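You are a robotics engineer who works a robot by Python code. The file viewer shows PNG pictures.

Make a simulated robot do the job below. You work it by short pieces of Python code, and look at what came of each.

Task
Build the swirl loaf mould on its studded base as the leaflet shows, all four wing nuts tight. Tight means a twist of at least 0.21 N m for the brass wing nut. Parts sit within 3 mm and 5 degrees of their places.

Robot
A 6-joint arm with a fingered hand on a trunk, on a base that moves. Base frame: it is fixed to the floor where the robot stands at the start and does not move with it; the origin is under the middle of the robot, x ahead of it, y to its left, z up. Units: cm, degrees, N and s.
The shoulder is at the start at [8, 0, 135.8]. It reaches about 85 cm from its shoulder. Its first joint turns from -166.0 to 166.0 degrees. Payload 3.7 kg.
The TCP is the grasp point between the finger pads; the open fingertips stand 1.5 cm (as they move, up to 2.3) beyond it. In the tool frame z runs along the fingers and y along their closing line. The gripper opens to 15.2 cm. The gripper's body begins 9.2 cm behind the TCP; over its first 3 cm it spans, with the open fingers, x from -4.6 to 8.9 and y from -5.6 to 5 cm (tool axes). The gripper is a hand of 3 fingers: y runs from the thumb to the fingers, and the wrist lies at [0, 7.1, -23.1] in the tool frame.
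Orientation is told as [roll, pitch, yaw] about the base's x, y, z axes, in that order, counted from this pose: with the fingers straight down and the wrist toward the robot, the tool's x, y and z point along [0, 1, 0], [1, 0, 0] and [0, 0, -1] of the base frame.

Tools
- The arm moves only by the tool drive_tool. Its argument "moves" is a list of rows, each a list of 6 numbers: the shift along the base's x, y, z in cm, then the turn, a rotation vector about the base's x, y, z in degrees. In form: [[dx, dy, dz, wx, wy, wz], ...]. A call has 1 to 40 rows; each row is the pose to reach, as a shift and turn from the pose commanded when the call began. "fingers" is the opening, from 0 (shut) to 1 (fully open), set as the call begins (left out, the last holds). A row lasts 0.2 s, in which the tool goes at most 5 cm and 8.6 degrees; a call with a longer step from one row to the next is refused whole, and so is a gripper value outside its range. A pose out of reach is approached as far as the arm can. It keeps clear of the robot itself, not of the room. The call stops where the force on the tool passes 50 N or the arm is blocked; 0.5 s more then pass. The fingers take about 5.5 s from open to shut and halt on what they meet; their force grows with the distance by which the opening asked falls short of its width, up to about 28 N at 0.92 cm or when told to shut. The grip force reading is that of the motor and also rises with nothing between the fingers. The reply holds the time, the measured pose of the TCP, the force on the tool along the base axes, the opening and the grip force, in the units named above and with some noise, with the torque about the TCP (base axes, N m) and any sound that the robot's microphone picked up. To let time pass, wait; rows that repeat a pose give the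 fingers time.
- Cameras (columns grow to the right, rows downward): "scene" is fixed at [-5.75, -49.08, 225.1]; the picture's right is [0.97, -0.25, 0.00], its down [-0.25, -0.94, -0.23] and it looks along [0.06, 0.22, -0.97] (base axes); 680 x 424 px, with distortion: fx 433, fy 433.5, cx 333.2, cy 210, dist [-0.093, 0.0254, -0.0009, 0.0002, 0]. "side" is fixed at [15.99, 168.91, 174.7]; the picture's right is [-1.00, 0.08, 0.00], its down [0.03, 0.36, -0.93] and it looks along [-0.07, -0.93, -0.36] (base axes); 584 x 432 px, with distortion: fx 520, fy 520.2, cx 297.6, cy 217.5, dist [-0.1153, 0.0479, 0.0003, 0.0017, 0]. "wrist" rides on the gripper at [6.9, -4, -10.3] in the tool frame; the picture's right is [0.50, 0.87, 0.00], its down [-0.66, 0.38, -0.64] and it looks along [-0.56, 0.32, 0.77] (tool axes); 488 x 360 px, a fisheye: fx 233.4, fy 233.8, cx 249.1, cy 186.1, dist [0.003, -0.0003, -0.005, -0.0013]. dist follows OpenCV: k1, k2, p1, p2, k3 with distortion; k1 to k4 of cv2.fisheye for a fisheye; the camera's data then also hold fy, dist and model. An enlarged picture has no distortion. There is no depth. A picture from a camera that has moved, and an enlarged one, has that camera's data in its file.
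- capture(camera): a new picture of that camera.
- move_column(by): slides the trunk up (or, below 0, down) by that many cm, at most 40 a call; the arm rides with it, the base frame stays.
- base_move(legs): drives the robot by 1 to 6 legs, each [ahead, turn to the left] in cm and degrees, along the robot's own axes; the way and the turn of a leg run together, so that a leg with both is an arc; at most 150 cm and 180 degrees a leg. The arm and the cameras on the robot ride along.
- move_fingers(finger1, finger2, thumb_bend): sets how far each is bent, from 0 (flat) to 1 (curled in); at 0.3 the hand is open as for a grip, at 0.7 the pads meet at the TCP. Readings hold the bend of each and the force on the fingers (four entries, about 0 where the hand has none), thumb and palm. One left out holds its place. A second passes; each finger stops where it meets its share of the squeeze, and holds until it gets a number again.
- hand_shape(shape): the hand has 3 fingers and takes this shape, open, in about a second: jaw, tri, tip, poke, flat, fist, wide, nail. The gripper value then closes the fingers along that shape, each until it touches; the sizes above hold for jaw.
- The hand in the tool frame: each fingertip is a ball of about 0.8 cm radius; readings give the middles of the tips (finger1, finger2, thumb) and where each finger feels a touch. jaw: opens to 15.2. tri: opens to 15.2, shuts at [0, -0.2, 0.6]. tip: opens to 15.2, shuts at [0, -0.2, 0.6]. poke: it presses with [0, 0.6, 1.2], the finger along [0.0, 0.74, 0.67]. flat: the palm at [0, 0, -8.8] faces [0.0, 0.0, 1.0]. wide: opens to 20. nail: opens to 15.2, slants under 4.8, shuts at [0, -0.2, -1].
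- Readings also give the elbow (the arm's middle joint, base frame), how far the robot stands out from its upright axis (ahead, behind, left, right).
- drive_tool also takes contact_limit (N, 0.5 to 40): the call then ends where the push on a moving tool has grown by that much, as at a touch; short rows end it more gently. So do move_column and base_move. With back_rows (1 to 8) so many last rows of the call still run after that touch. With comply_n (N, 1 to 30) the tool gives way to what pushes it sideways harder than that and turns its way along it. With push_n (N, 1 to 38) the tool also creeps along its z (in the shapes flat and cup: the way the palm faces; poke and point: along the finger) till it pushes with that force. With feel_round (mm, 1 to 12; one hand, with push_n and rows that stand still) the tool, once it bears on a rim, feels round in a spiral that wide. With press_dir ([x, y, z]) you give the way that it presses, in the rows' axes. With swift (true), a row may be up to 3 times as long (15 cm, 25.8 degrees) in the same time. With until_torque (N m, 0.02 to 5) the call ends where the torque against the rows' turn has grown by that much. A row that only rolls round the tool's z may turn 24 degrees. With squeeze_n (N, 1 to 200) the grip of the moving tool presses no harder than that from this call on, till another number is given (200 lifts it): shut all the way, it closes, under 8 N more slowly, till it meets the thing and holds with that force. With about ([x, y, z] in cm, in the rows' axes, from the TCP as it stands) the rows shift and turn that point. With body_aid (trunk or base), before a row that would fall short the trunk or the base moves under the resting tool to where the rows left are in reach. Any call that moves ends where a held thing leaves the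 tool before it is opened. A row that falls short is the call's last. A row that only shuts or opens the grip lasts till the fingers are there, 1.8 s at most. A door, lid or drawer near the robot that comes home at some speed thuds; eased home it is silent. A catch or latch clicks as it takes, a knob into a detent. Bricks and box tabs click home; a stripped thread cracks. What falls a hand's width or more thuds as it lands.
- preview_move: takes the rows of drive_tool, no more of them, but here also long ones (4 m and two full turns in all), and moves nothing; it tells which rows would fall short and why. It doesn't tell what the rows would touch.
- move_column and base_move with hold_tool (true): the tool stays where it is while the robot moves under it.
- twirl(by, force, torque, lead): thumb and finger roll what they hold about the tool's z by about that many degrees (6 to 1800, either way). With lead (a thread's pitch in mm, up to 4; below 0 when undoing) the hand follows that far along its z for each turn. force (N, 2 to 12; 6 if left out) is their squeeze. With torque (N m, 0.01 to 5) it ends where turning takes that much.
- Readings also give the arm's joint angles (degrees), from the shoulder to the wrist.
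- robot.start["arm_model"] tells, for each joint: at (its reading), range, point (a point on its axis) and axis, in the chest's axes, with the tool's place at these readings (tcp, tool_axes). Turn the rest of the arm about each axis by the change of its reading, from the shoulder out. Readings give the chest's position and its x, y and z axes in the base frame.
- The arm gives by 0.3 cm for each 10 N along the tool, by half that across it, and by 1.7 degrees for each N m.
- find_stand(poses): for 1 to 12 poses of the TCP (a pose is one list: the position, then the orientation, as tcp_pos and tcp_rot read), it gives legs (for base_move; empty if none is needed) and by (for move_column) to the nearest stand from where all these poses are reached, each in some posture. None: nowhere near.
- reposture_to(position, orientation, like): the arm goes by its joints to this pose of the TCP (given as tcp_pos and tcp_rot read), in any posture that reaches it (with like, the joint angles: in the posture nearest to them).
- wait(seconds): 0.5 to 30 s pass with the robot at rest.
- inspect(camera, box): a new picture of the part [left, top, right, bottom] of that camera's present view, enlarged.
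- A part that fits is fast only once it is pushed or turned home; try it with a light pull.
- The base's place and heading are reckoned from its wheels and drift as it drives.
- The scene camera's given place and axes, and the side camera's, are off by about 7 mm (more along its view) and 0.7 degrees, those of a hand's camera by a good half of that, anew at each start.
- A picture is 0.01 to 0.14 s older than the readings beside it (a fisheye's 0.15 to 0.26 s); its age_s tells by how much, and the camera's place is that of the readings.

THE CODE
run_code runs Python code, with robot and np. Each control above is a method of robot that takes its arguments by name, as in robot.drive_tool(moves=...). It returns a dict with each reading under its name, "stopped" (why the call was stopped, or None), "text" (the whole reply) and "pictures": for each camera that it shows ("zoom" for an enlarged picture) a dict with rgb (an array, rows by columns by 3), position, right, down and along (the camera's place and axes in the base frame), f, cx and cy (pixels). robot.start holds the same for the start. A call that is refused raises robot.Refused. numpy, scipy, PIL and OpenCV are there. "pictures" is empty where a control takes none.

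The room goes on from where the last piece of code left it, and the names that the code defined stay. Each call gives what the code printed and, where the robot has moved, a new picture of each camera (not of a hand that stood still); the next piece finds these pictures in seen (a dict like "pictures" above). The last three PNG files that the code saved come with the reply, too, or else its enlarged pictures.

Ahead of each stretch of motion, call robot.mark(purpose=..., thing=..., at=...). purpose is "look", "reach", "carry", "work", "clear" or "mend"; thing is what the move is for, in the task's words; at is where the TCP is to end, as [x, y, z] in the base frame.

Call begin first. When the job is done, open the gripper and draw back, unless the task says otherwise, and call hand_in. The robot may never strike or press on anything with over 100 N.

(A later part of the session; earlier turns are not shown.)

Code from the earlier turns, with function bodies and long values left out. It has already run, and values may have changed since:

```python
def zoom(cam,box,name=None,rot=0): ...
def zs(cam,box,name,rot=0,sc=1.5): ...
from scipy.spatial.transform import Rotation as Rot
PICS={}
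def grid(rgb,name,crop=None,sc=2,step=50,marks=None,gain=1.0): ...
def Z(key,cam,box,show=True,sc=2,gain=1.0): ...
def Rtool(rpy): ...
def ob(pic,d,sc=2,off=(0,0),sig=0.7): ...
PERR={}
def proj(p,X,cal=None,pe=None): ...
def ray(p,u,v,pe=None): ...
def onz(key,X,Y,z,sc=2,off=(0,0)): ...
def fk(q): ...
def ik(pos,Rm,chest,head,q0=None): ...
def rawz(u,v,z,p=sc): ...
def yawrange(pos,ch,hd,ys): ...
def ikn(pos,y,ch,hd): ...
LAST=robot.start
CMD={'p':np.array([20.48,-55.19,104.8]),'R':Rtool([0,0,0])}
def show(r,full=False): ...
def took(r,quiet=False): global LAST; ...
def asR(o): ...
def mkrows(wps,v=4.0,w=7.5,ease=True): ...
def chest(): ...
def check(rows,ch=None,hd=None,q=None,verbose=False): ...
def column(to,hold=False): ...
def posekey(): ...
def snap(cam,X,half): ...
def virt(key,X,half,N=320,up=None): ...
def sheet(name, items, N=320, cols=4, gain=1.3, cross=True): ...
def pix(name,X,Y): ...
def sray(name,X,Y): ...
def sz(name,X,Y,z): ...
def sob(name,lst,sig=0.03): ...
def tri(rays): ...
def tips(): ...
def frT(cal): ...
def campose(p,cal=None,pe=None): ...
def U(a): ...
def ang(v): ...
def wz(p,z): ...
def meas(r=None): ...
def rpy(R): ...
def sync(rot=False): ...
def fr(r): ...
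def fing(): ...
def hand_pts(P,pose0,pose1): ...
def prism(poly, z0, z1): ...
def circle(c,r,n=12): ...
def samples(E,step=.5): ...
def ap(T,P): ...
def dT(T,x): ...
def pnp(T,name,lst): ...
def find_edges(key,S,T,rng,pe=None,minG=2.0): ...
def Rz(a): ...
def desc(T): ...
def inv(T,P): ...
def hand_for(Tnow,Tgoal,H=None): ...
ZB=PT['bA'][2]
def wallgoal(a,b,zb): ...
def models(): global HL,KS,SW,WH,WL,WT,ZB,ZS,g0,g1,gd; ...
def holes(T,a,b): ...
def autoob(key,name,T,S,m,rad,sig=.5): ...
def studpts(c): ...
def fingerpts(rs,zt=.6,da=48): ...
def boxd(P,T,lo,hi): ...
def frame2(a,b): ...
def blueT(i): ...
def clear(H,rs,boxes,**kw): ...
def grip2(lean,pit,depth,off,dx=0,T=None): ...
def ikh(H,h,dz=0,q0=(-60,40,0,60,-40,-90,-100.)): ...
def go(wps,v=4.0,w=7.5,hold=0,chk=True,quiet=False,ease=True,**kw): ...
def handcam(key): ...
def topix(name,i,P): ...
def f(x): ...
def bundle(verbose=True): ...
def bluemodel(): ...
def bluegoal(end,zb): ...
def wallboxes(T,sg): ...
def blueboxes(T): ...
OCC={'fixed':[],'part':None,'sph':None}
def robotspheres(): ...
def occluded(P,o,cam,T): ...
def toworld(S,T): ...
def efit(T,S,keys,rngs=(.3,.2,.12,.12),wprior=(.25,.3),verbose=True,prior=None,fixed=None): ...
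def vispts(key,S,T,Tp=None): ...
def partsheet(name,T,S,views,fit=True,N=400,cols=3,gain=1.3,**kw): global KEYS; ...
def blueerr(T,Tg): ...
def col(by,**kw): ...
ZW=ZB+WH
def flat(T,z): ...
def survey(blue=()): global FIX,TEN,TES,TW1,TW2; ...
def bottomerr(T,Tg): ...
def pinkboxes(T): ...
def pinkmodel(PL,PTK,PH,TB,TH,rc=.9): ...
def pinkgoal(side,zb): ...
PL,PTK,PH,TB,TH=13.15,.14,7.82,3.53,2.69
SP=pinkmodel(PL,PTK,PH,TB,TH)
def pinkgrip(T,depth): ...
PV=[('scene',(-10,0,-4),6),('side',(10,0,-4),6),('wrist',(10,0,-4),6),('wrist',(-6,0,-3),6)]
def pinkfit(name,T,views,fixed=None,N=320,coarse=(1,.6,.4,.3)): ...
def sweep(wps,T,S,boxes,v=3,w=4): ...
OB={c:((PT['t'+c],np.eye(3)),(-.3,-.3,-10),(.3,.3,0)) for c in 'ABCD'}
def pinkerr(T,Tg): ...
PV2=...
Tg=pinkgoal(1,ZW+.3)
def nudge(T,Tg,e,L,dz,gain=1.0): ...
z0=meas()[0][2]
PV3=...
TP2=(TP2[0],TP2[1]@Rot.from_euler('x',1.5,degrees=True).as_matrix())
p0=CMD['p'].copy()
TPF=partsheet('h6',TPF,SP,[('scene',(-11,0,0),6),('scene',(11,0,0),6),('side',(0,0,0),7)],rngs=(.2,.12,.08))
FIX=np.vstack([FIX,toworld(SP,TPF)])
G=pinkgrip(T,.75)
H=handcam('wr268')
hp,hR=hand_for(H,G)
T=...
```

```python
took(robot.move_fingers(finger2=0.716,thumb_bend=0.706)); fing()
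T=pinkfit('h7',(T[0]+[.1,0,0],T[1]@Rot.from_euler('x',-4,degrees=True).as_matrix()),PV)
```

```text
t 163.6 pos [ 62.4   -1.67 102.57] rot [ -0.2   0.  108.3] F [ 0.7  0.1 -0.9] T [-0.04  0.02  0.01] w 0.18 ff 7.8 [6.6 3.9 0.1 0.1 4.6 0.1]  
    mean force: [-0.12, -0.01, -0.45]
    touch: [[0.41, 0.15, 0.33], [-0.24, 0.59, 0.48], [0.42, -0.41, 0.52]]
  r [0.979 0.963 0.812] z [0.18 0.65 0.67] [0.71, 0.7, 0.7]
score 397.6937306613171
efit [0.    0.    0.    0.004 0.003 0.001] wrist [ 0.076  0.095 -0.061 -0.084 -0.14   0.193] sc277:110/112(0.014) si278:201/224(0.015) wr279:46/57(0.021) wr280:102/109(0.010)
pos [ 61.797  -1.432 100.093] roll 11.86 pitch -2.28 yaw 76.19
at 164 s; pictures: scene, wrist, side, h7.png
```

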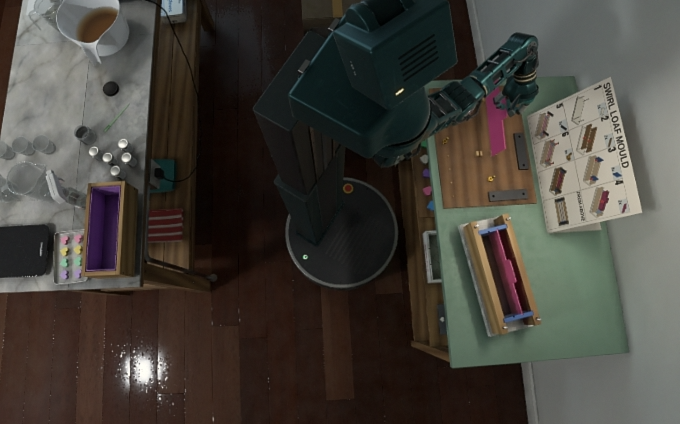

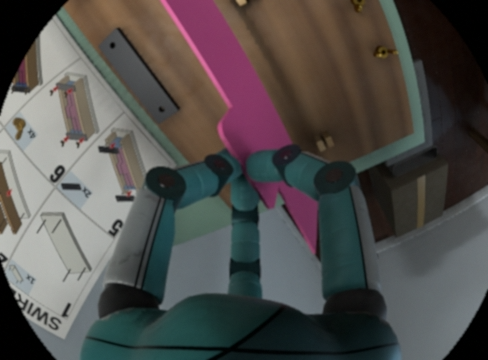

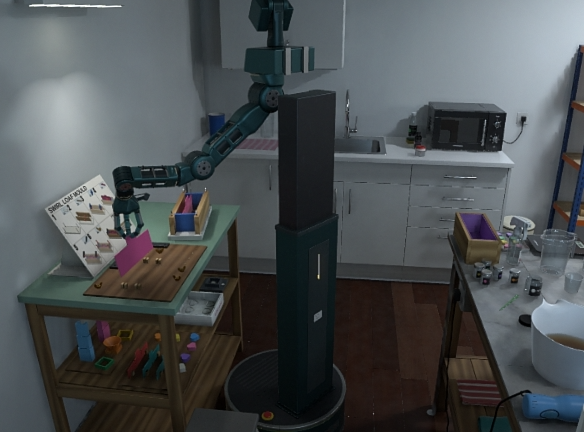

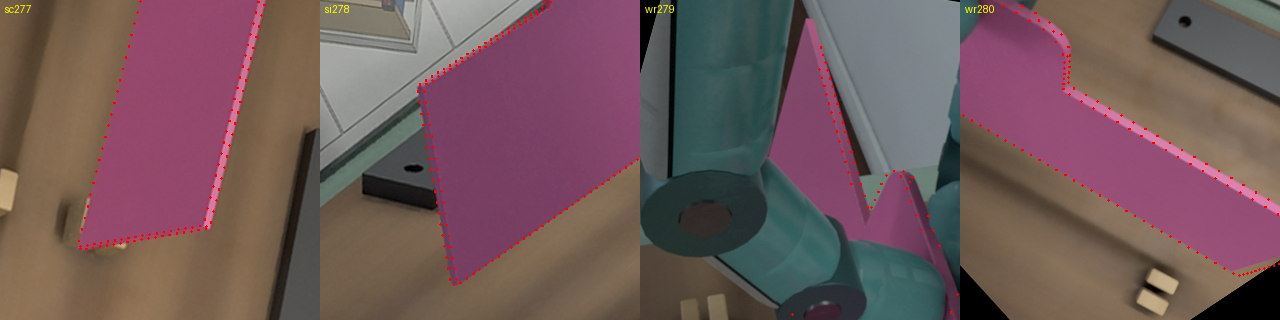

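```python
took(robot.move_fingers(finger1=0.805)); fing()
T=pinkfit('h7',(T[0]+[.1,0,0],T[1]@Rot.from_euler('x',-4,degrees=True).as_matrix()),PV)
```

```text
t 164.9 pos [ 62.4   -1.67 102.57] rot [ -0.2   0.  108.3] F [ 0.1  0.7 -0.6] T [ 0.01  0.   -0.02] w 0.43 ff 2.8 [2.4 2.3 0.  0.  1.8 0. ]  
    mean force: [-0.05, 0.35, -0.46]
    touch: [[0.54, 0.34, 0.44], [-0.06, 0.39, 0.65], [0.23, -0.56, 0.61]]
  r [1.217 0.816 0.86 ] z [0.53 0.58 0.63] [0.69, 0.7, 0.7]
score 379.78765713856023
efit [ 0.    -0.002  0.001 -0.011  0.026 -0.009] wrist [ 0.043 -0.003  0.178  0.118  0.404 -0.029] sc281:77/126(0.022) si282:191/215(0.009) wr283:45/51(0.017) wr284:86/108(0.011)
pos [61.967 -1.504 99.694] roll 3.18 pitch -1.88 yaw 81.06
at 165 s; pictures: scene, wrist, side, h7.png
```

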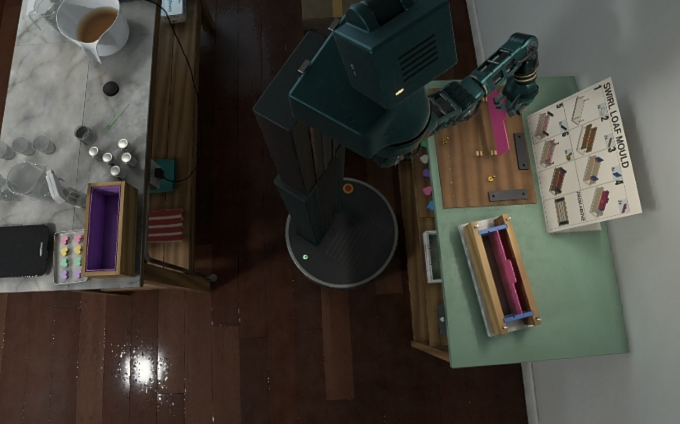

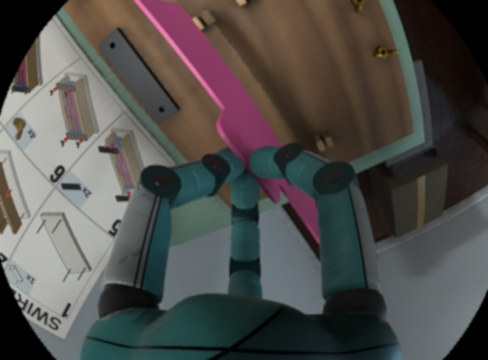

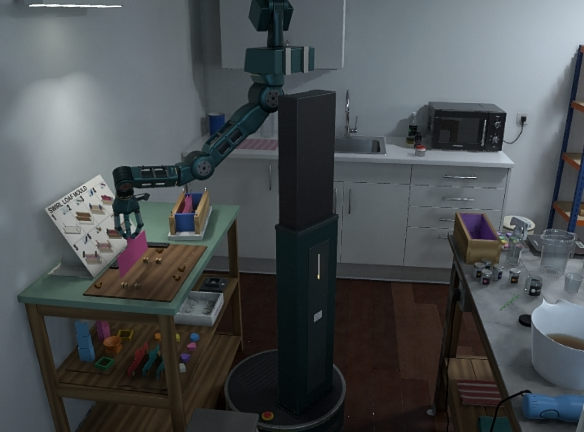

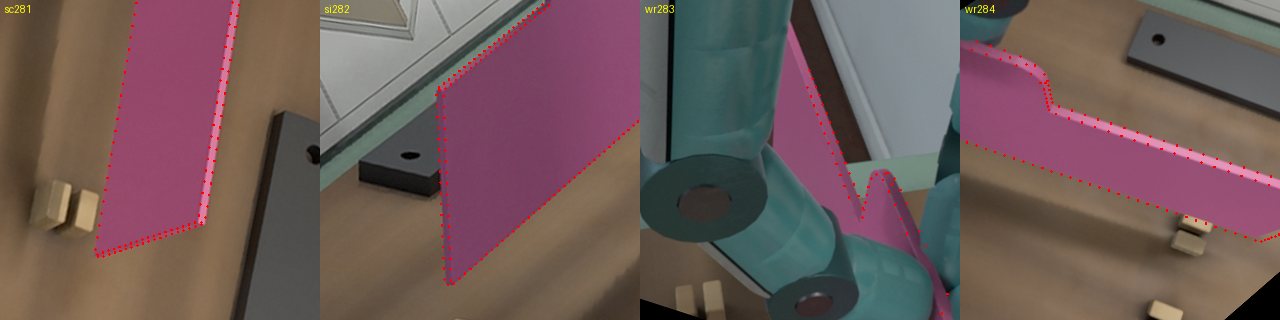

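```python
pt=CMD['p']+2.14*U(168.6)
robot.mark(purpose='mend',thing='second pink divider',at=(pt-[0,0,5.9]).tolist())
go([(pt,Rz(-2)@CMD['R'])],v=.6,w=1,hold=1)
col(-(T[0][2]-94.57)-.75,contact_limit=9); fing()
T=pinkfit('h7',(wz(T[0]+2.14*U(168.6),94.57),Rz(79)@Rot.from_euler('x',3,degrees=True).as_matrix()),PV); print('tab top in tool',inv(meas(),ap(T,(0,0,TH))))
```

```text
j3 min 53 j5 min -105 j6 -88..-88 elbow z min 124
t 165.9 pos [ 61.19  -1.49 102.64] rot [ -0.3   0.  107.5] F [ 0.8 -0.7 -0.5] T [-0.05  0.    0.  ] w 0.39 ff 1.8 [1.9 1.9 0.1 0.1 0.  0. ] STOP stopped in row 3: the held thing left the tool; the commanded pose is now the measured one
    touch: [[0.5, 0.34, 0.61], [-0.21, 0.33, 0.64], -]
    joints allow a turn about the tool's z of: [40.0, -80.0]
    stopped in row 3: the held thing left the tool; the commanded pose is now the measured one
  dev [ 0.876 -0.104 -0.021] [ 0.222 -0.194  0.978]
  synced
t 166.7 pos [ 61.25  -1.49 102.42] rot [ -0.2   0.  107.5] F [-0.5  0.6 -0.3] T [0.   0.03 0.04] w 0.45 ff 1.5 [1.5 1.6 0.  0.  0.  0. ] STOP the held thing left the tool; the commanded pose is now the measured one
    touch: [[0.45, 0.31, 0.67], [-0.13, 0.13, 0.57], -]
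    stopped: the held thing left the tool; the commanded pose is now the measured one
  r [1.34  0.846 0.92 ] z [0.79 0.59 0.63] [0.67, 0.7, 0.7]
score 114.11901718196006
efit [ 0.002 -0.003 -0.    -0.01   0.019 -0.01 ] wrist [ 0.036 -0.059 -0.033 -0.016  0.024 -0.045] sc285:60/86(0.028) si286:51/67(0.020) wr287:12/16(0.028) wr288:53/62(0.019)
pos [59.591  0.197 94.507] roll -6.25 pitch 0.17 yaw 80.07
tab top in tool [1.347 2.279 5.316]
at 167 s; pictures: scene, wrist, side, h7.png
```

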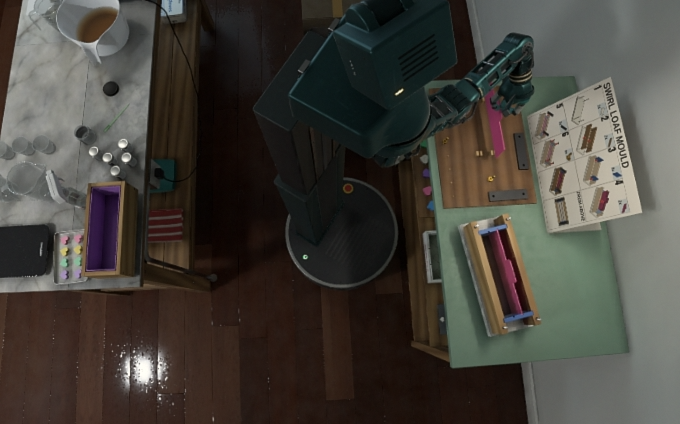

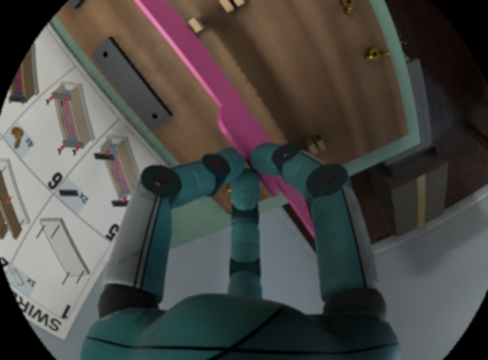

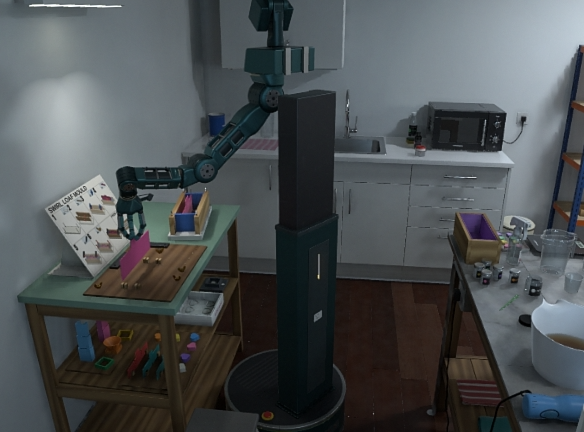

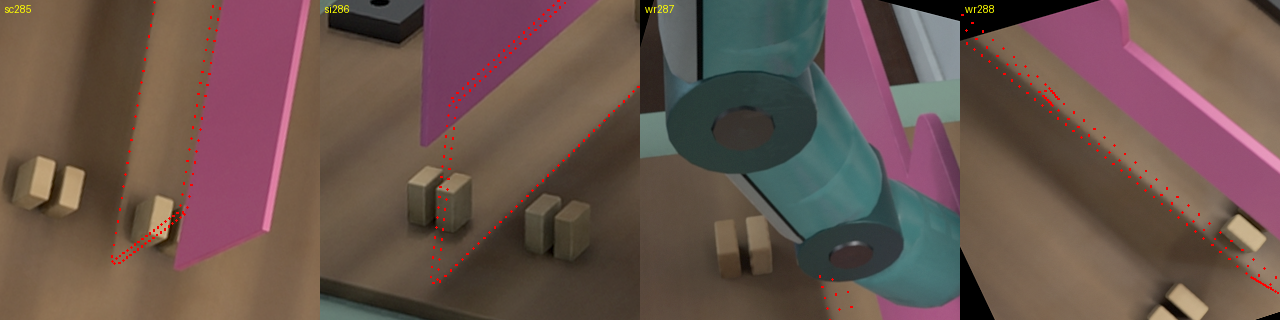

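```python
T=pinkfit('h7',(np.array([60.9,-1.3,99.4]),Rz(78.5)@Rot.from_euler('xyz',[-3,-2,0],degrees=True).as_matrix()),PV); print('tab top in tool',inv(meas(),ap(T,(0,0,TH))))
sheet('h9',[('','side',ap(T,(0,0,TH)),3),('','wrist',ap(T,(0,0,TH)),3)],N=500,cols=2,gain=1.6,cross=False)
TP2o=(np.array([62.147,-1.679,94.572]),Rot.from_euler('xyz',[1.88,0,78.61],degrees=True).as_matrix())
print(inv(TP2o,ap(T,[(9.5,0,-PH),(-9.5,0,-PH)])))
```

```text
score 361.50634653793054
efit [-0.023 -0.034  0.026 -0.285  0.075 -0.224] wrist [-0.09  -0.039  0.016 -0.024  0.162 -0.023] sc289:116/132(0.013) si290:176/187(0.008) wr291:42/51(0.014) wr292:81/109(0.010)
pos [60.834 -1.395 99.19 ] roll -1.22 pitch 0.47 yaw 79.43
tab top in tool [0.405 0.292 0.621]
[[ 9.456  1.204 -3.32 ]
 [-9.542  0.938 -3.154]]
at 167 s; pictures: h7.png, h9.png
```

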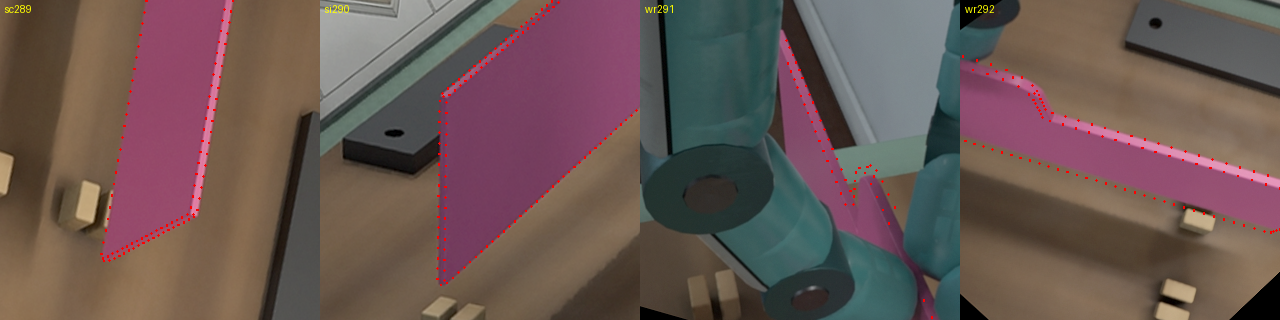

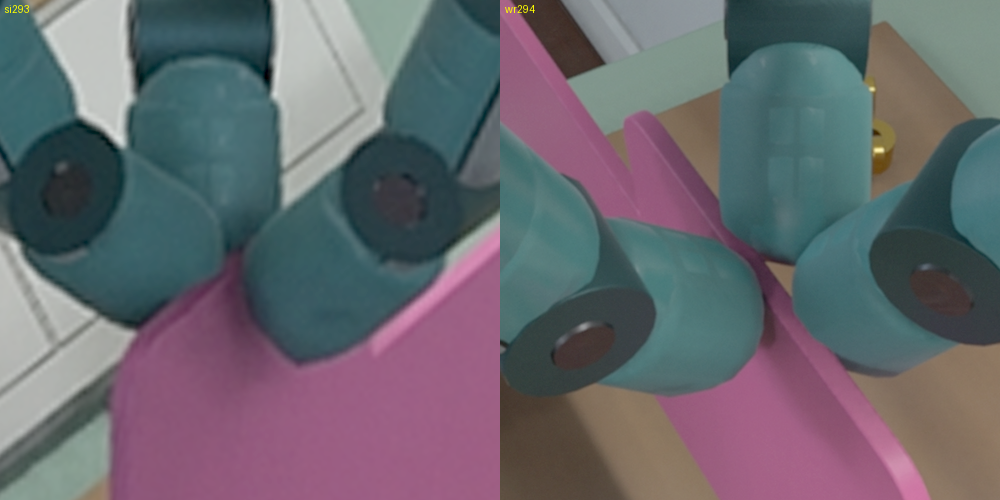

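```python
sync(True); p0=CMD['p'].copy(); u=U(168.6); goal=p0+1.1*u-[0,0,5.75]
rows=[np.r_[.5*u-[0,0,1.8],0,0,0],np.r_[1.0*u-[0,0,4.3],0,0,0],np.r_[goal-p0,0,0,0],np.r_[goal-p0,0,0,0]]
r=robot.drive_tool(moves=np.array(rows).round(3).tolist()); RS=[r]
for i in range(4):
    if not r['stopped'] or r['finger forces'][0]<.4: break
    d=goal-np.array(r['tcp_pos']); r=robot.drive_tool(moves=[np.r_[d*.6,0,0,0].tolist(),np.r_[d,0,0,0].tolist(),np.r_[d,0,0,0].tolist()]); RS.append(r)
for r in RS: took(r)
sync(True); fing()
T=pinkfit('h7',(wz(T[0]+1.1*u,94.57),Rz(79)@Rot.from_euler('x',-2,degrees=True).as_matrix()),PV); print('tab top in tool',inv(meas(),ap(T,(0,0,TH))))
```

```text
t 168.4 pos [60.17 -1.33 96.8 ] rot [ -0.3   0.  107.5] F [-0.1 -0.3  0.4] T [ 0.03  0.03 -0.03] w 0.5 ff 0.8 [1.5 0.  0.1 0.1 0.  0. ]  
    touch: [[0.47, 0.34, 0.91], -, -]
    joints allow a turn about the tool's z of: [20.0, -80.0]
  r [1.374 0.635 0.92 ] z [0.92 0.5  0.63] [0.66, 0.71, 0.7]
score 460.7469061819696
efit [-0.002  0.001  0.002  0.006 -0.004  0.007] wrist [-0.071  0.029  0.04  -0.092 -0.178 -0.128] sc295:114/125(0.008) si296:188/201(0.009) wr297:65/67(0.010) wr298:124/125(0.004)
pos [59.722 -1.136 94.583] roll -1.00 pitch -0.03 yaw 79.14
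tab top in tool [ 0.392  0.275 -0.481]
at 168 s; pictures: scene, wrist, side, h7.png
```

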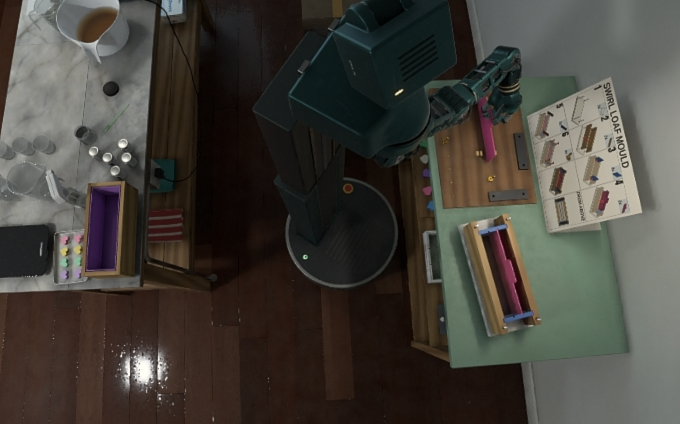

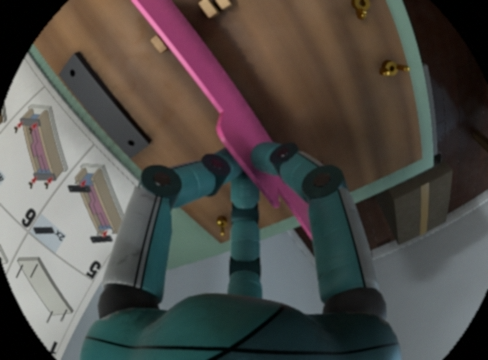

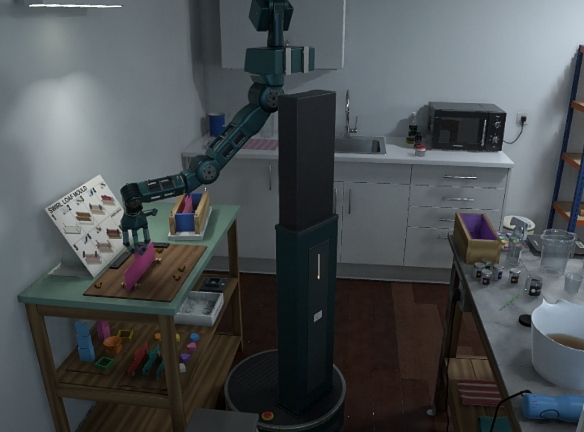

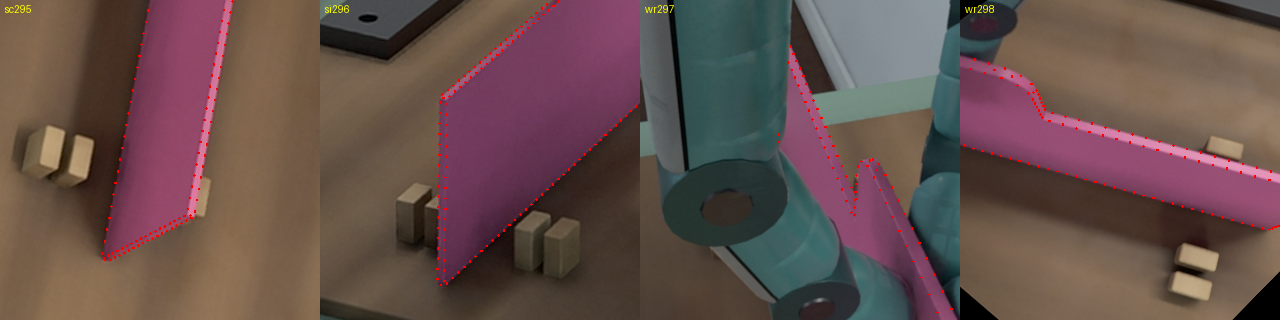

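```python
took(robot.move_fingers(finger1=0.83,finger2=0.718,thumb_bend=0.714)); fing()
T=pinkfit('h7',T,PV); print('tab top in tool',inv(meas(),ap(T,(0,0,TH))))
```

```text
t 169.7 pos [60.17 -1.35 96.77] rot [ -0.3   0.  107.5] F [-0.2  0.1 -0.3] T [-0.01 -0.01  0.  ] w 0.25 ff 3.4 [3.3 0.  0.1 0.  3.6 0. ]  
    mean force: [0.04, -0.25, 0.33]
    touch: [[0.48, 0.32, 0.76], -, [0.22, -0.41, 0.64]]
  r [1.225 0.755 0.761] z [0.87 0.64 0.58] [0.67, 0.7, 0.7]
score 491.6501753480958
efit [ 0. -0.  0. -0.  0. -0.] wrist [-0.036  0.006 -0.049 -0.035 -0.098 -0.094] sc299:122/125(0.008) si300:199/205(0.008) wr301:80/83(0.009) wr302:123/124(0.003)
pos [59.93  -1.172 94.54 ] roll -6.17 pitch -0.03 yaw 78.59
tab top in tool [ 0.416  0.299 -0.44 ]
at 170 s; pictures: scene, wrist, side, h7.png
```

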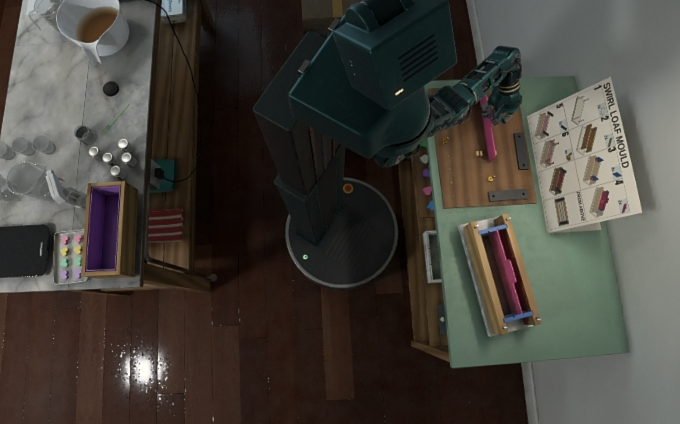

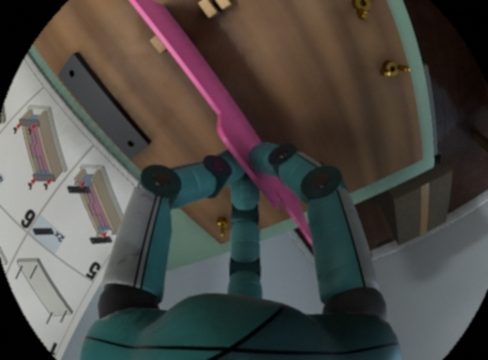

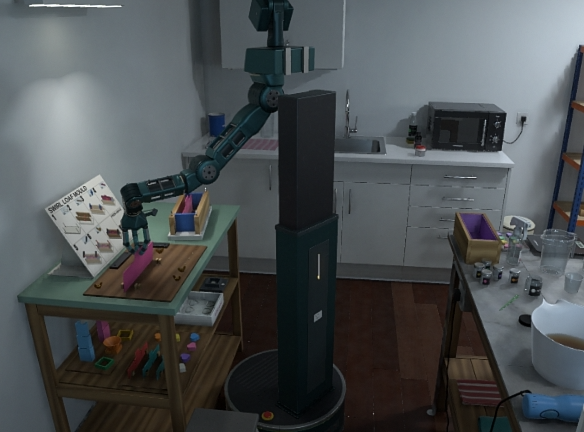

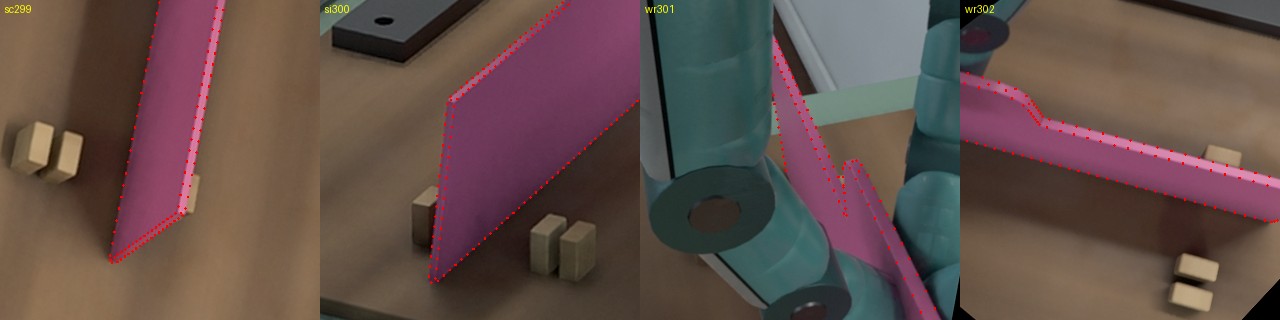

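```python
took(robot.move_fingers(finger1=0.86,finger2=0.728)); fing()
T=pinkfit('h7',T,PV); print('tab top in tool',inv(meas(),ap(T,(0,0,TH))))
```

```text
t 170.9 pos [60.19 -1.36 96.77] rot [ -0.2   0.  107.5] F [-0.3  0.4 -0.4] T [-0.03  0.03  0.01] w 0.23 ff 5.2 [4.1 0.1 0.1 0.  5.7 0.1]  
    mean force: [-0.12, 0.22, 0.15]
    touch: [[0.5, 0.31, 0.92], -, [0.07, -0.23, 0.62]]
  r [1.19  0.842 0.72 ] z [0.97 0.53 0.64] [0.67, 0.7, 0.7]
score 477.8218925618071
efit [ 0.  0. -0. -0.  0. -0.] wrist [-0.044  0.018 -0.021 -0.041 -0.113 -0.106] sc303:121/125(0.010) si304:194/204(0.008) wr305:77/80(0.009) wr306:125/125(0.003)
pos [59.933 -1.165 94.543] roll -5.85 pitch -0.02 yaw 78.36
tab top in tool [ 0.412  0.316 -0.448]
at 171 s; pictures: scene, wrist, side, h7.png
```

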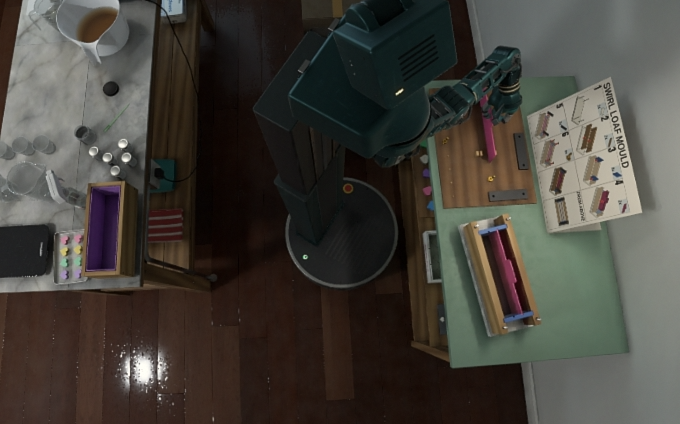

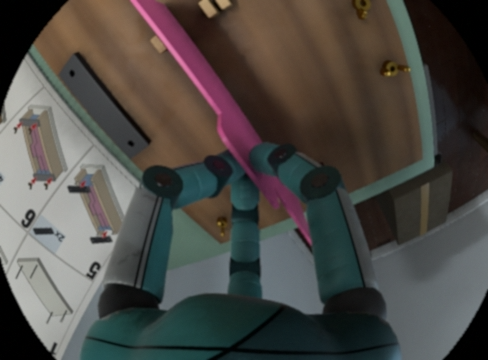

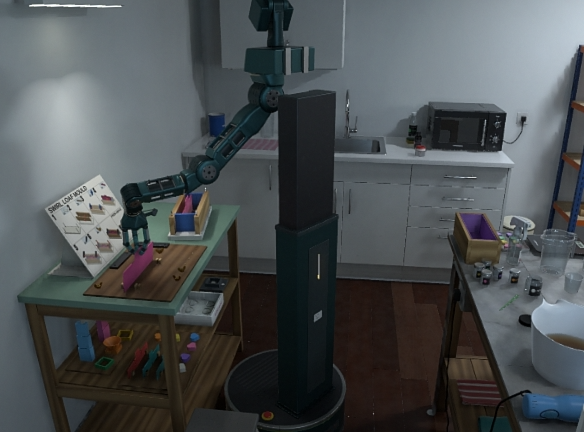

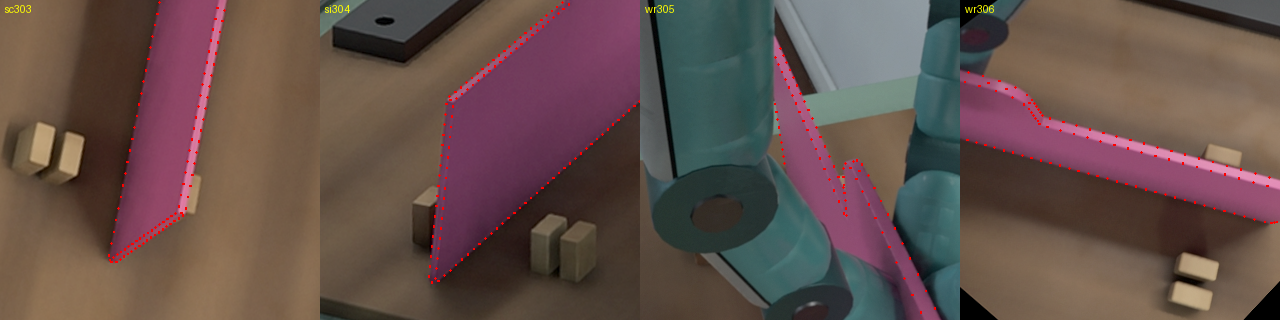

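```python
go([(CMD['p']-0.85*u,None)],v=.3,hold=2,fingers=fr(1.5)); fing()
took(robot.move_fingers(finger1=0.73,finger2=0.69,thumb_bend=0.685)); fing()
took(robot.move_fingers(finger1=0.80,finger2=0.712,thumb_bend=0.704)); fing()
T=pinkfit('h7',(T[0]-.85*u,Rz(78.4)),PV); print('tab top in tool',inv(meas(),ap(T,(0,0,TH))))
```

```text
j3 min 42 j5 min -94 j6 -80..-79 elbow z min 125
t 172.1 pos [61.   -1.47 96.86] rot [ -0.3   0.  107.5] F [ 1.3 -0.2 -0.9] T [-0.02  0.02  0.01] w 1.48 ff 0.1 [0.1 0.  0.  0.  0.  0.1]  
    mean force: [-0.11, -0.21, -0.44]
    joints allow a turn about the tool's z of: [10.0, -80.0]
  dev [ 0.018 -0.028  0.047] [ 0.008 -0.035 -0.054]
  r [1.655 1.463 1.54 ] z [0.73 0.66 0.61] [0.65, 0.67, 0.66]
t 173.4 pos [61.01 -1.46 96.84] rot [ -0.3   0.  107.5] F [0.  0.7 0.6] T [ 0.05 -0.06 -0.05] w 0.43 ff 4.4 [3.8 2.2 0.1 0.1 1.6 0.1]  
    mean force: [-0.18, 0.35, 0.06]
    touch: [[0.44, 0.12, 0.5], [-0.28, 0.83, 0.66], [0.61, -0.86, 0.59]]
  r [1.051 1.105 1.185] z [0.48 0.69 0.53] [0.69, 0.69, 0.68]
t 174.2 pos [61.   -1.47 96.85] rot [ -0.3   0.  107.5] F [-0.2 -0.7 -0.2] T [-0.02 -0.04  0.02] w 0.23 ff 7.2 [5.9 4.1 0.1 0.  4.3 0. ]  
    mean force: [0.19, -0.09, -0.26]
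    touch: [[0.49, 0.31, 0.57], [-0.26, 0.36, 0.59], [0.23, -0.36, 0.71]]
  r [1.176 0.856 0.821] z [0.62 0.51 0.78] [0.69, 0.7, 0.7]
score 465.349839070278
efit [-0.001 -0.     0.001  0.004  0.001  0.005] wrist [-0.03   0.045  0.102 -0.067 -0.076 -0.11 ] sc307:119/123(0.007) si308:186/209(0.007) wr309:67/68(0.009) wr310:125/126(0.003)
pos [60.632 -1.328 94.576] roll -0.09 pitch -0.01 yaw 78.46
tab top in tool [ 0.3    0.205 -0.436]
at 174 s; pictures: scene, wrist, side, h7.png
```

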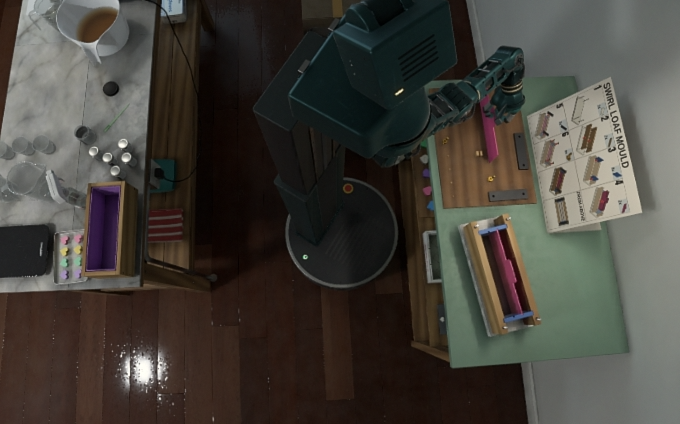

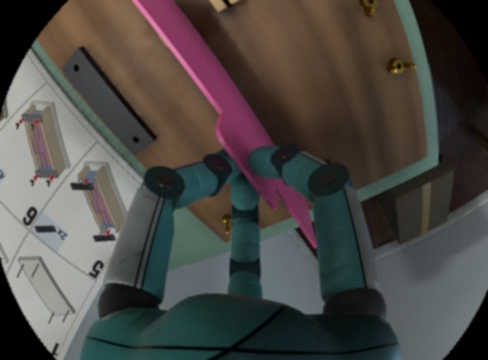

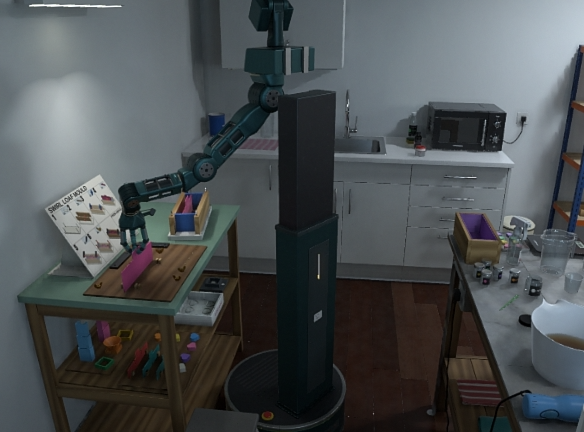

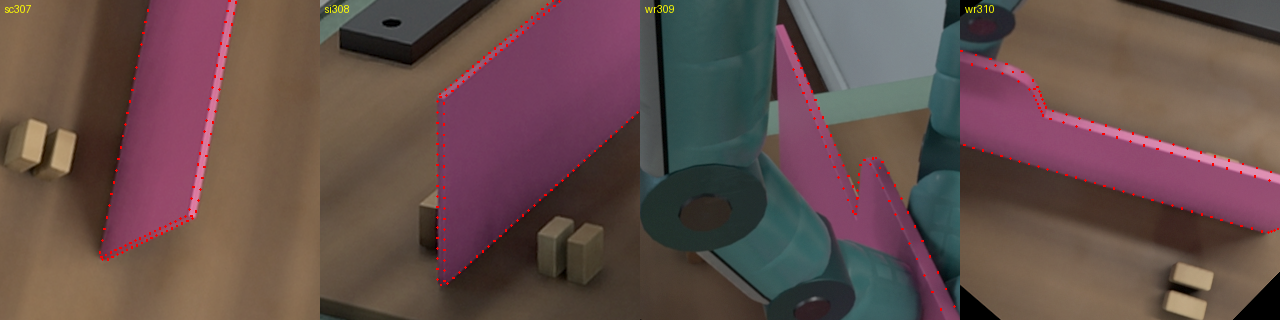

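```python
robot.mark(purpose='carry',thing='second pink divider',at=[45.8,-50.6,98.6])
go([(CMD['p']+[0,0,3.5]+.3*u,None)],v=1.2,hold=3); fing()
T=pinkfit('h6',(T[0]+[0,0,3.5]+.3*u,T[1]),PV); tt=inv(meas(),ap(T,(0,0,TH))); print('tab top in tool',tt)
eu=Rot.from_matrix(T[1]).as_euler('xyz',degrees=True)
if tt[2]<-.25 and abs(eu[0])<4 and abs(eu[1])<6 and not LAST['stopped']:
    Tg=pinkgoal(-1,ZW+.9); hp,hR=hand_for(T,Tg); print(hp,rpy(hR))
    p0=CMD['p'].copy()
    wps=[(p0+[-2,-5,5],112),((53.5,-18,110.8),121),(hp+[-.2,9,2.8],hR),(hp,hR)]
    OB.pop('p2',None); OB['p1']=(TPF,(-TB,-.15,-8),(TB,.15,TH))
    assert sweep(wps,T,SP,OB)>.7
    go(wps,v=2.6,w=3,hold=7); fing()
    T=pinkfit('h7',Tg,PV2,FIX,N=420); e=pinkerr(T,Tg)
```

```text
j3 min 46 j5 min -100 j6 -85..-82 elbow z min 124
t 175.5 pos [ 60.63  -1.45 100.27] rot [ -0.3   0.  107.5] F [ 0.3 -0.9  0. ] T [0.   0.04 0.  ] w 0.23 ff 8.2 [6.  4.5 0.  0.  4.9 0.1]  
    mean force: [-0.01, -0.01, -0.49]
    touch: [[0.49, 0.34, 0.61], [-0.23, 0.44, 0.49], [0.16, -0.42, 0.63]]
    joints allow a turn about the tool's z of: [30.0, -80.0]
  dev [-0.053 -0.078 -0.052] [-0.01   0.002 -0.057]
  r [1.176 0.856 0.821] z [0.62 0.51 0.78] [0.69, 0.7, 0.7]
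score 447.94773163637524
efit [-0.001 -0.001  0.001 -0.001 -0.005 -0.   ] wrist [-0.029  0.139  0.06  -0.038 -0.159 -0.123] sc311:118/125(0.022) si312:200/215(0.013) wr313:69/71(0.012) wr314:123/124(0.005)
pos [60.333 -1.304 98.038] roll 0.07 pitch -0.50 yaw 77.77
tab top in tool [ 0.234  0.211 -0.487]
slot length 26.445210215223877
[ 45.788 -50.554 107.482] [ -0.097   0.474 117.705]
{'A': 2.92, 'B': 2.13, 'C': 3.84, 'D': 6.44, 'w1': 2.8, 'w2': 4.13, 'eN': 0.9, 'eS': 0.9, 'p1': 2.29}
  j3 min 59 j5 min -113 j6 -163..-89 elbow z min 116
t 181.5 pos [ 45.64 -50.78 107.6 ] rot [  0.    0.6 117.6] F [ 0.4 -0.8 -0.6] T [-0.05 -0.01  0.01] w 0.23 ff 7.7 [6.1 4.7 0.1 0.  4.9 0. ]  
    mean force: [0.11, -0.24, -0.96]
    touch: [[0.48, 0.24, 0.64], [-0.29, 0.39, 0.51], [0.23, -0.38, 0.59]]
    joints allow a turn about the tool's z of: [60.0, -10.0]
  dev [-0.156 -0.187  0.121] [-0.118 -0.001 -0.095]
  r [1.176 0.856 0.821] z [0.62 0.51 0.78] [0.69, 0.7, 0.7]
score 403.37717539278447
efit [ 0.001 -0.001  0.001  0.007  0.008  0.006] wrist [-0.051  0.034  0.052 -0.06  -0.059 -0.079] sc315:60/72(0.009) si316:116/145(0.011) si317:113/150(0.015) sc318:28/30(0.006) wr319:49/62(0.009) wr319f:54/56(0.007) wr320:88/97(0.009) wr320f:343/356(0.014)
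pos [ 45.488 -50.774 105.61 ] roll 1.86 pitch -0.06 yaw 87.78
  bottom N,S (along,near,up) [[-0.206, 0.163, 0.401], [-0.206, 0.236, 0.376]]
at 182 s; pictures: scene, wrist, side, h6.png, h7.png
```

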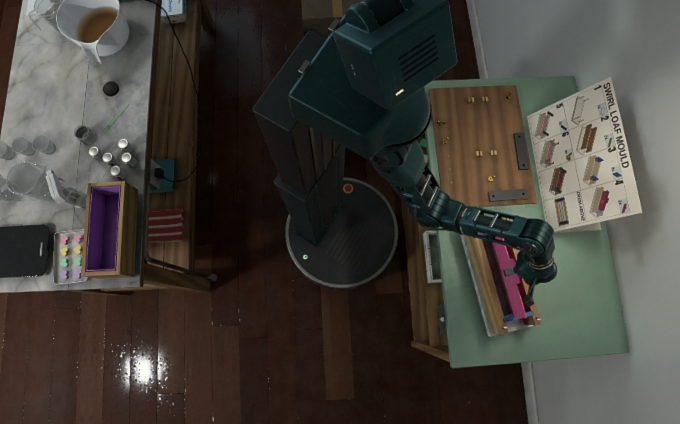

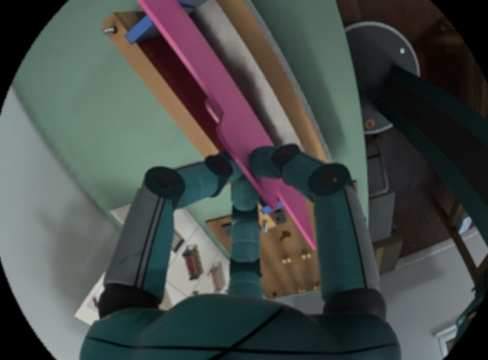

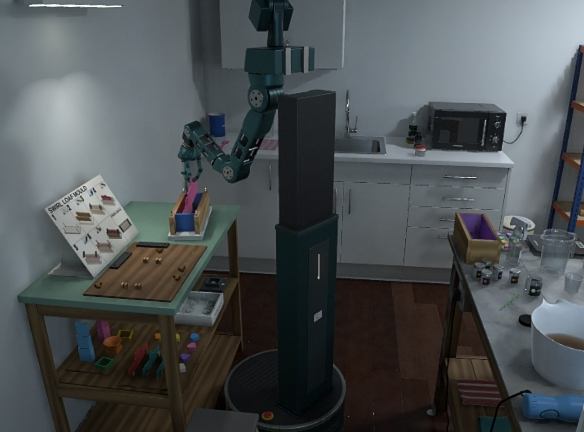

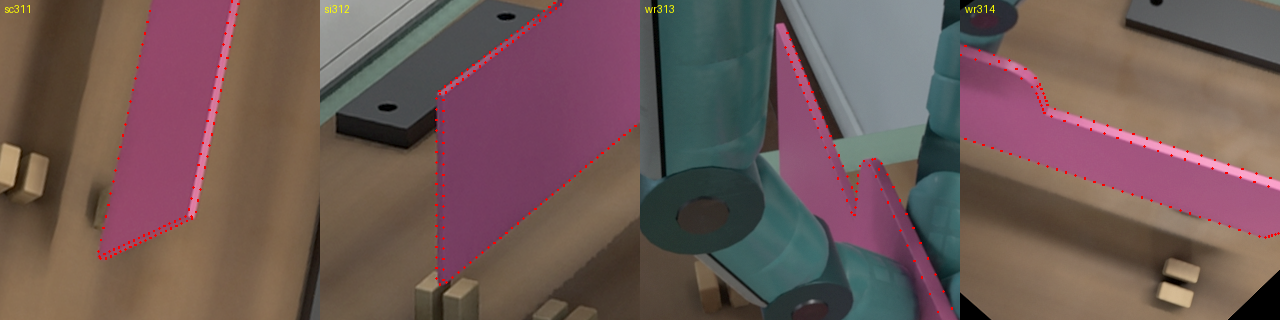

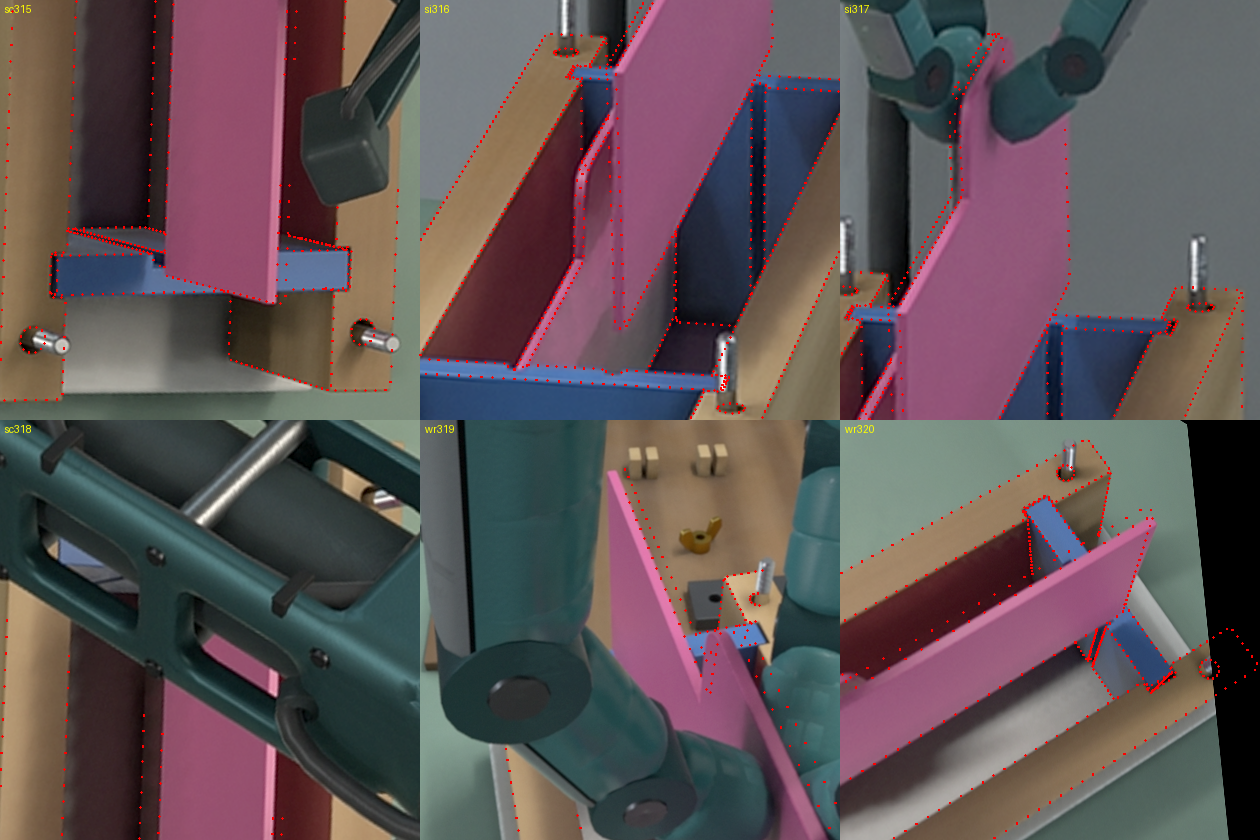

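```python
def pinkfit(name,T,views,fixed=None,N=320):
    keys=[c if c in PICS else snap(c,ap(T,m),h) for c,m,h in views]; best=None
    T1=efit(T,SP,keys,rngs=(.6,.4,.3,.2,.12,.08),fixed=fixed,verbose=False,wprior=(.2,.25)); rs=np.random.RandomState(0)
    for it in range(10):
        if it<2: Ts=[T,T1][it]
        elif it<4: Ts=(best[1][0]+best[1][1][:,1]*.25*(-1)**it,best[1][1])
        else: Ts=dT(best[1] if it%2 else T,rs.randn(6)*[.12,.15,.15,.8,.5,.5])
        T2=efit(Ts,SP,keys,rngs=(.25,.2,.12,.08),fixed=fixed,verbose=False,wprior=(.2,.25)); sc_=0
        for k in keys:
            S_=SP[~occluded(ap(T2,SP[:,:3]),campose(PICS[k])[0],PICS[k]['cam'],T2)]
            sc_+=sum(np.exp(-.5*(((Q-ap(T2,S_[i,:3]))@n)/.03)**2) for i,Q,n,o in find_edges(k,S_,T2,.08,PERR.get(PICS[k].get('pose')),3.))
        if best is None or sc_>best[0]: best=(sc_,T2)
    print('score',best[0])
    return partsheet(name,best[1],SP,[(k,)+v[1:] for k,v in zip(keys,views)],rngs=(.2,.12,.08,.08),fixed=fixed,cols=1280//N,N=N,wprior=(.2,.25))
T=pinkfit('h7',(Tg[0]+[-.15,-.15,.15],Tg[1]),[(k,)+v[1:] for k,v in zip(list(KEYS),PV2)],FIX,N=420); e=pinkerr(T,Tg)
```

```text
score 646.8704039606365
efit [ 0.    -0.    -0.     0.001  0.     0.   ] wrist [-0.016  0.023  0.07  -0.034  0.014 -0.087] sc315:95/98(0.012) si316:190/197(0.007) si317:189/197(0.010) sc318:42/45(0.007) wr319:74/75(0.009) wr319f:56/60(0.016) wr320:120/123(0.010) wr320f:380/398(0.013)
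pos [ 45.277 -50.753 105.495] roll -0.06 pitch -0.03 yaw 87.76
  bottom N,S (along,near,up) [[-0.197, 0.107, 0.277], [-0.197, 0.19, 0.264]]
at 182 s; pictures: h7.png
```

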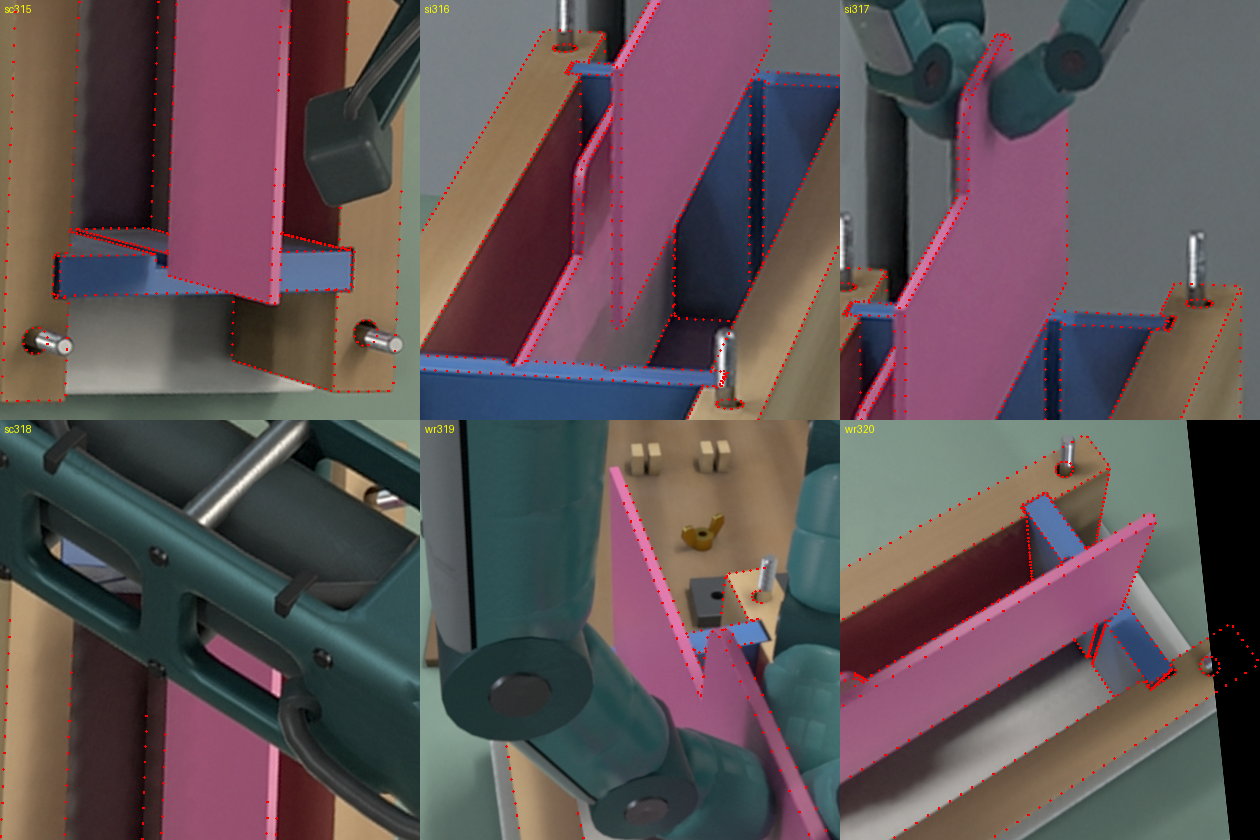

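```python
(hp,hR),Tn=nudge(T,Tg,e,PL,-.85,.8)
go([(hp,hR)],v=.4,w=.7,hold=4)
Tg=pinkgoal(-1,ZW)
T=pinkfit('h7',Tn,PV2,FIX,N=210); e=pinkerr(T,Tg)
```

```text
j3 min 104 j5 min -89 j6 -163..-162 elbow z min 117
t 183.0 pos [ 45.87 -50.61 106.65] rot [  0.    0.6 117.6] F [-0.3 -0.1 -0.7] T [-0.03  0.    0.04] w 0.23 ff 7.3 [6.  4.7 0.1 0.  4.8 0.1]  
    mean force: [0.06, 0.24, -0.75]
    touch: [[0.52, 0.34, 0.58], [-0.23, 0.38, 0.52], [0.24, -0.37, 0.57]]
    joints allow a turn about the tool's z of: [70.0, -10.0]
  dev [-0.074 -0.127  0.046] [-0.099 -0.049 -0.25 ]
slot length 26.445210215223877
score 643.7089726868999
efit [ 0.  0. -0.  0.  0. -0.] wrist [-0.099 -0.033  0.046 -0.101 -0.011 -0.047] sc321:95/97(0.007) si322:185/194(0.006) si323:186/195(0.007) sc324:44/45(0.011) wr325:74/75(0.012) wr325f:77/80(0.012) wr326:105/120(0.011) wr326f:376/415(0.014)
pos [ 45.413 -50.503 104.593] roll -0.12 pitch 0.00 yaw 87.75
  bottom N,S (along,near,up) [[0.054, -0.03, 0.267], [0.055, 0.056, 0.267]]
at 183 s; pictures: scene, wrist, side, h7.png
```

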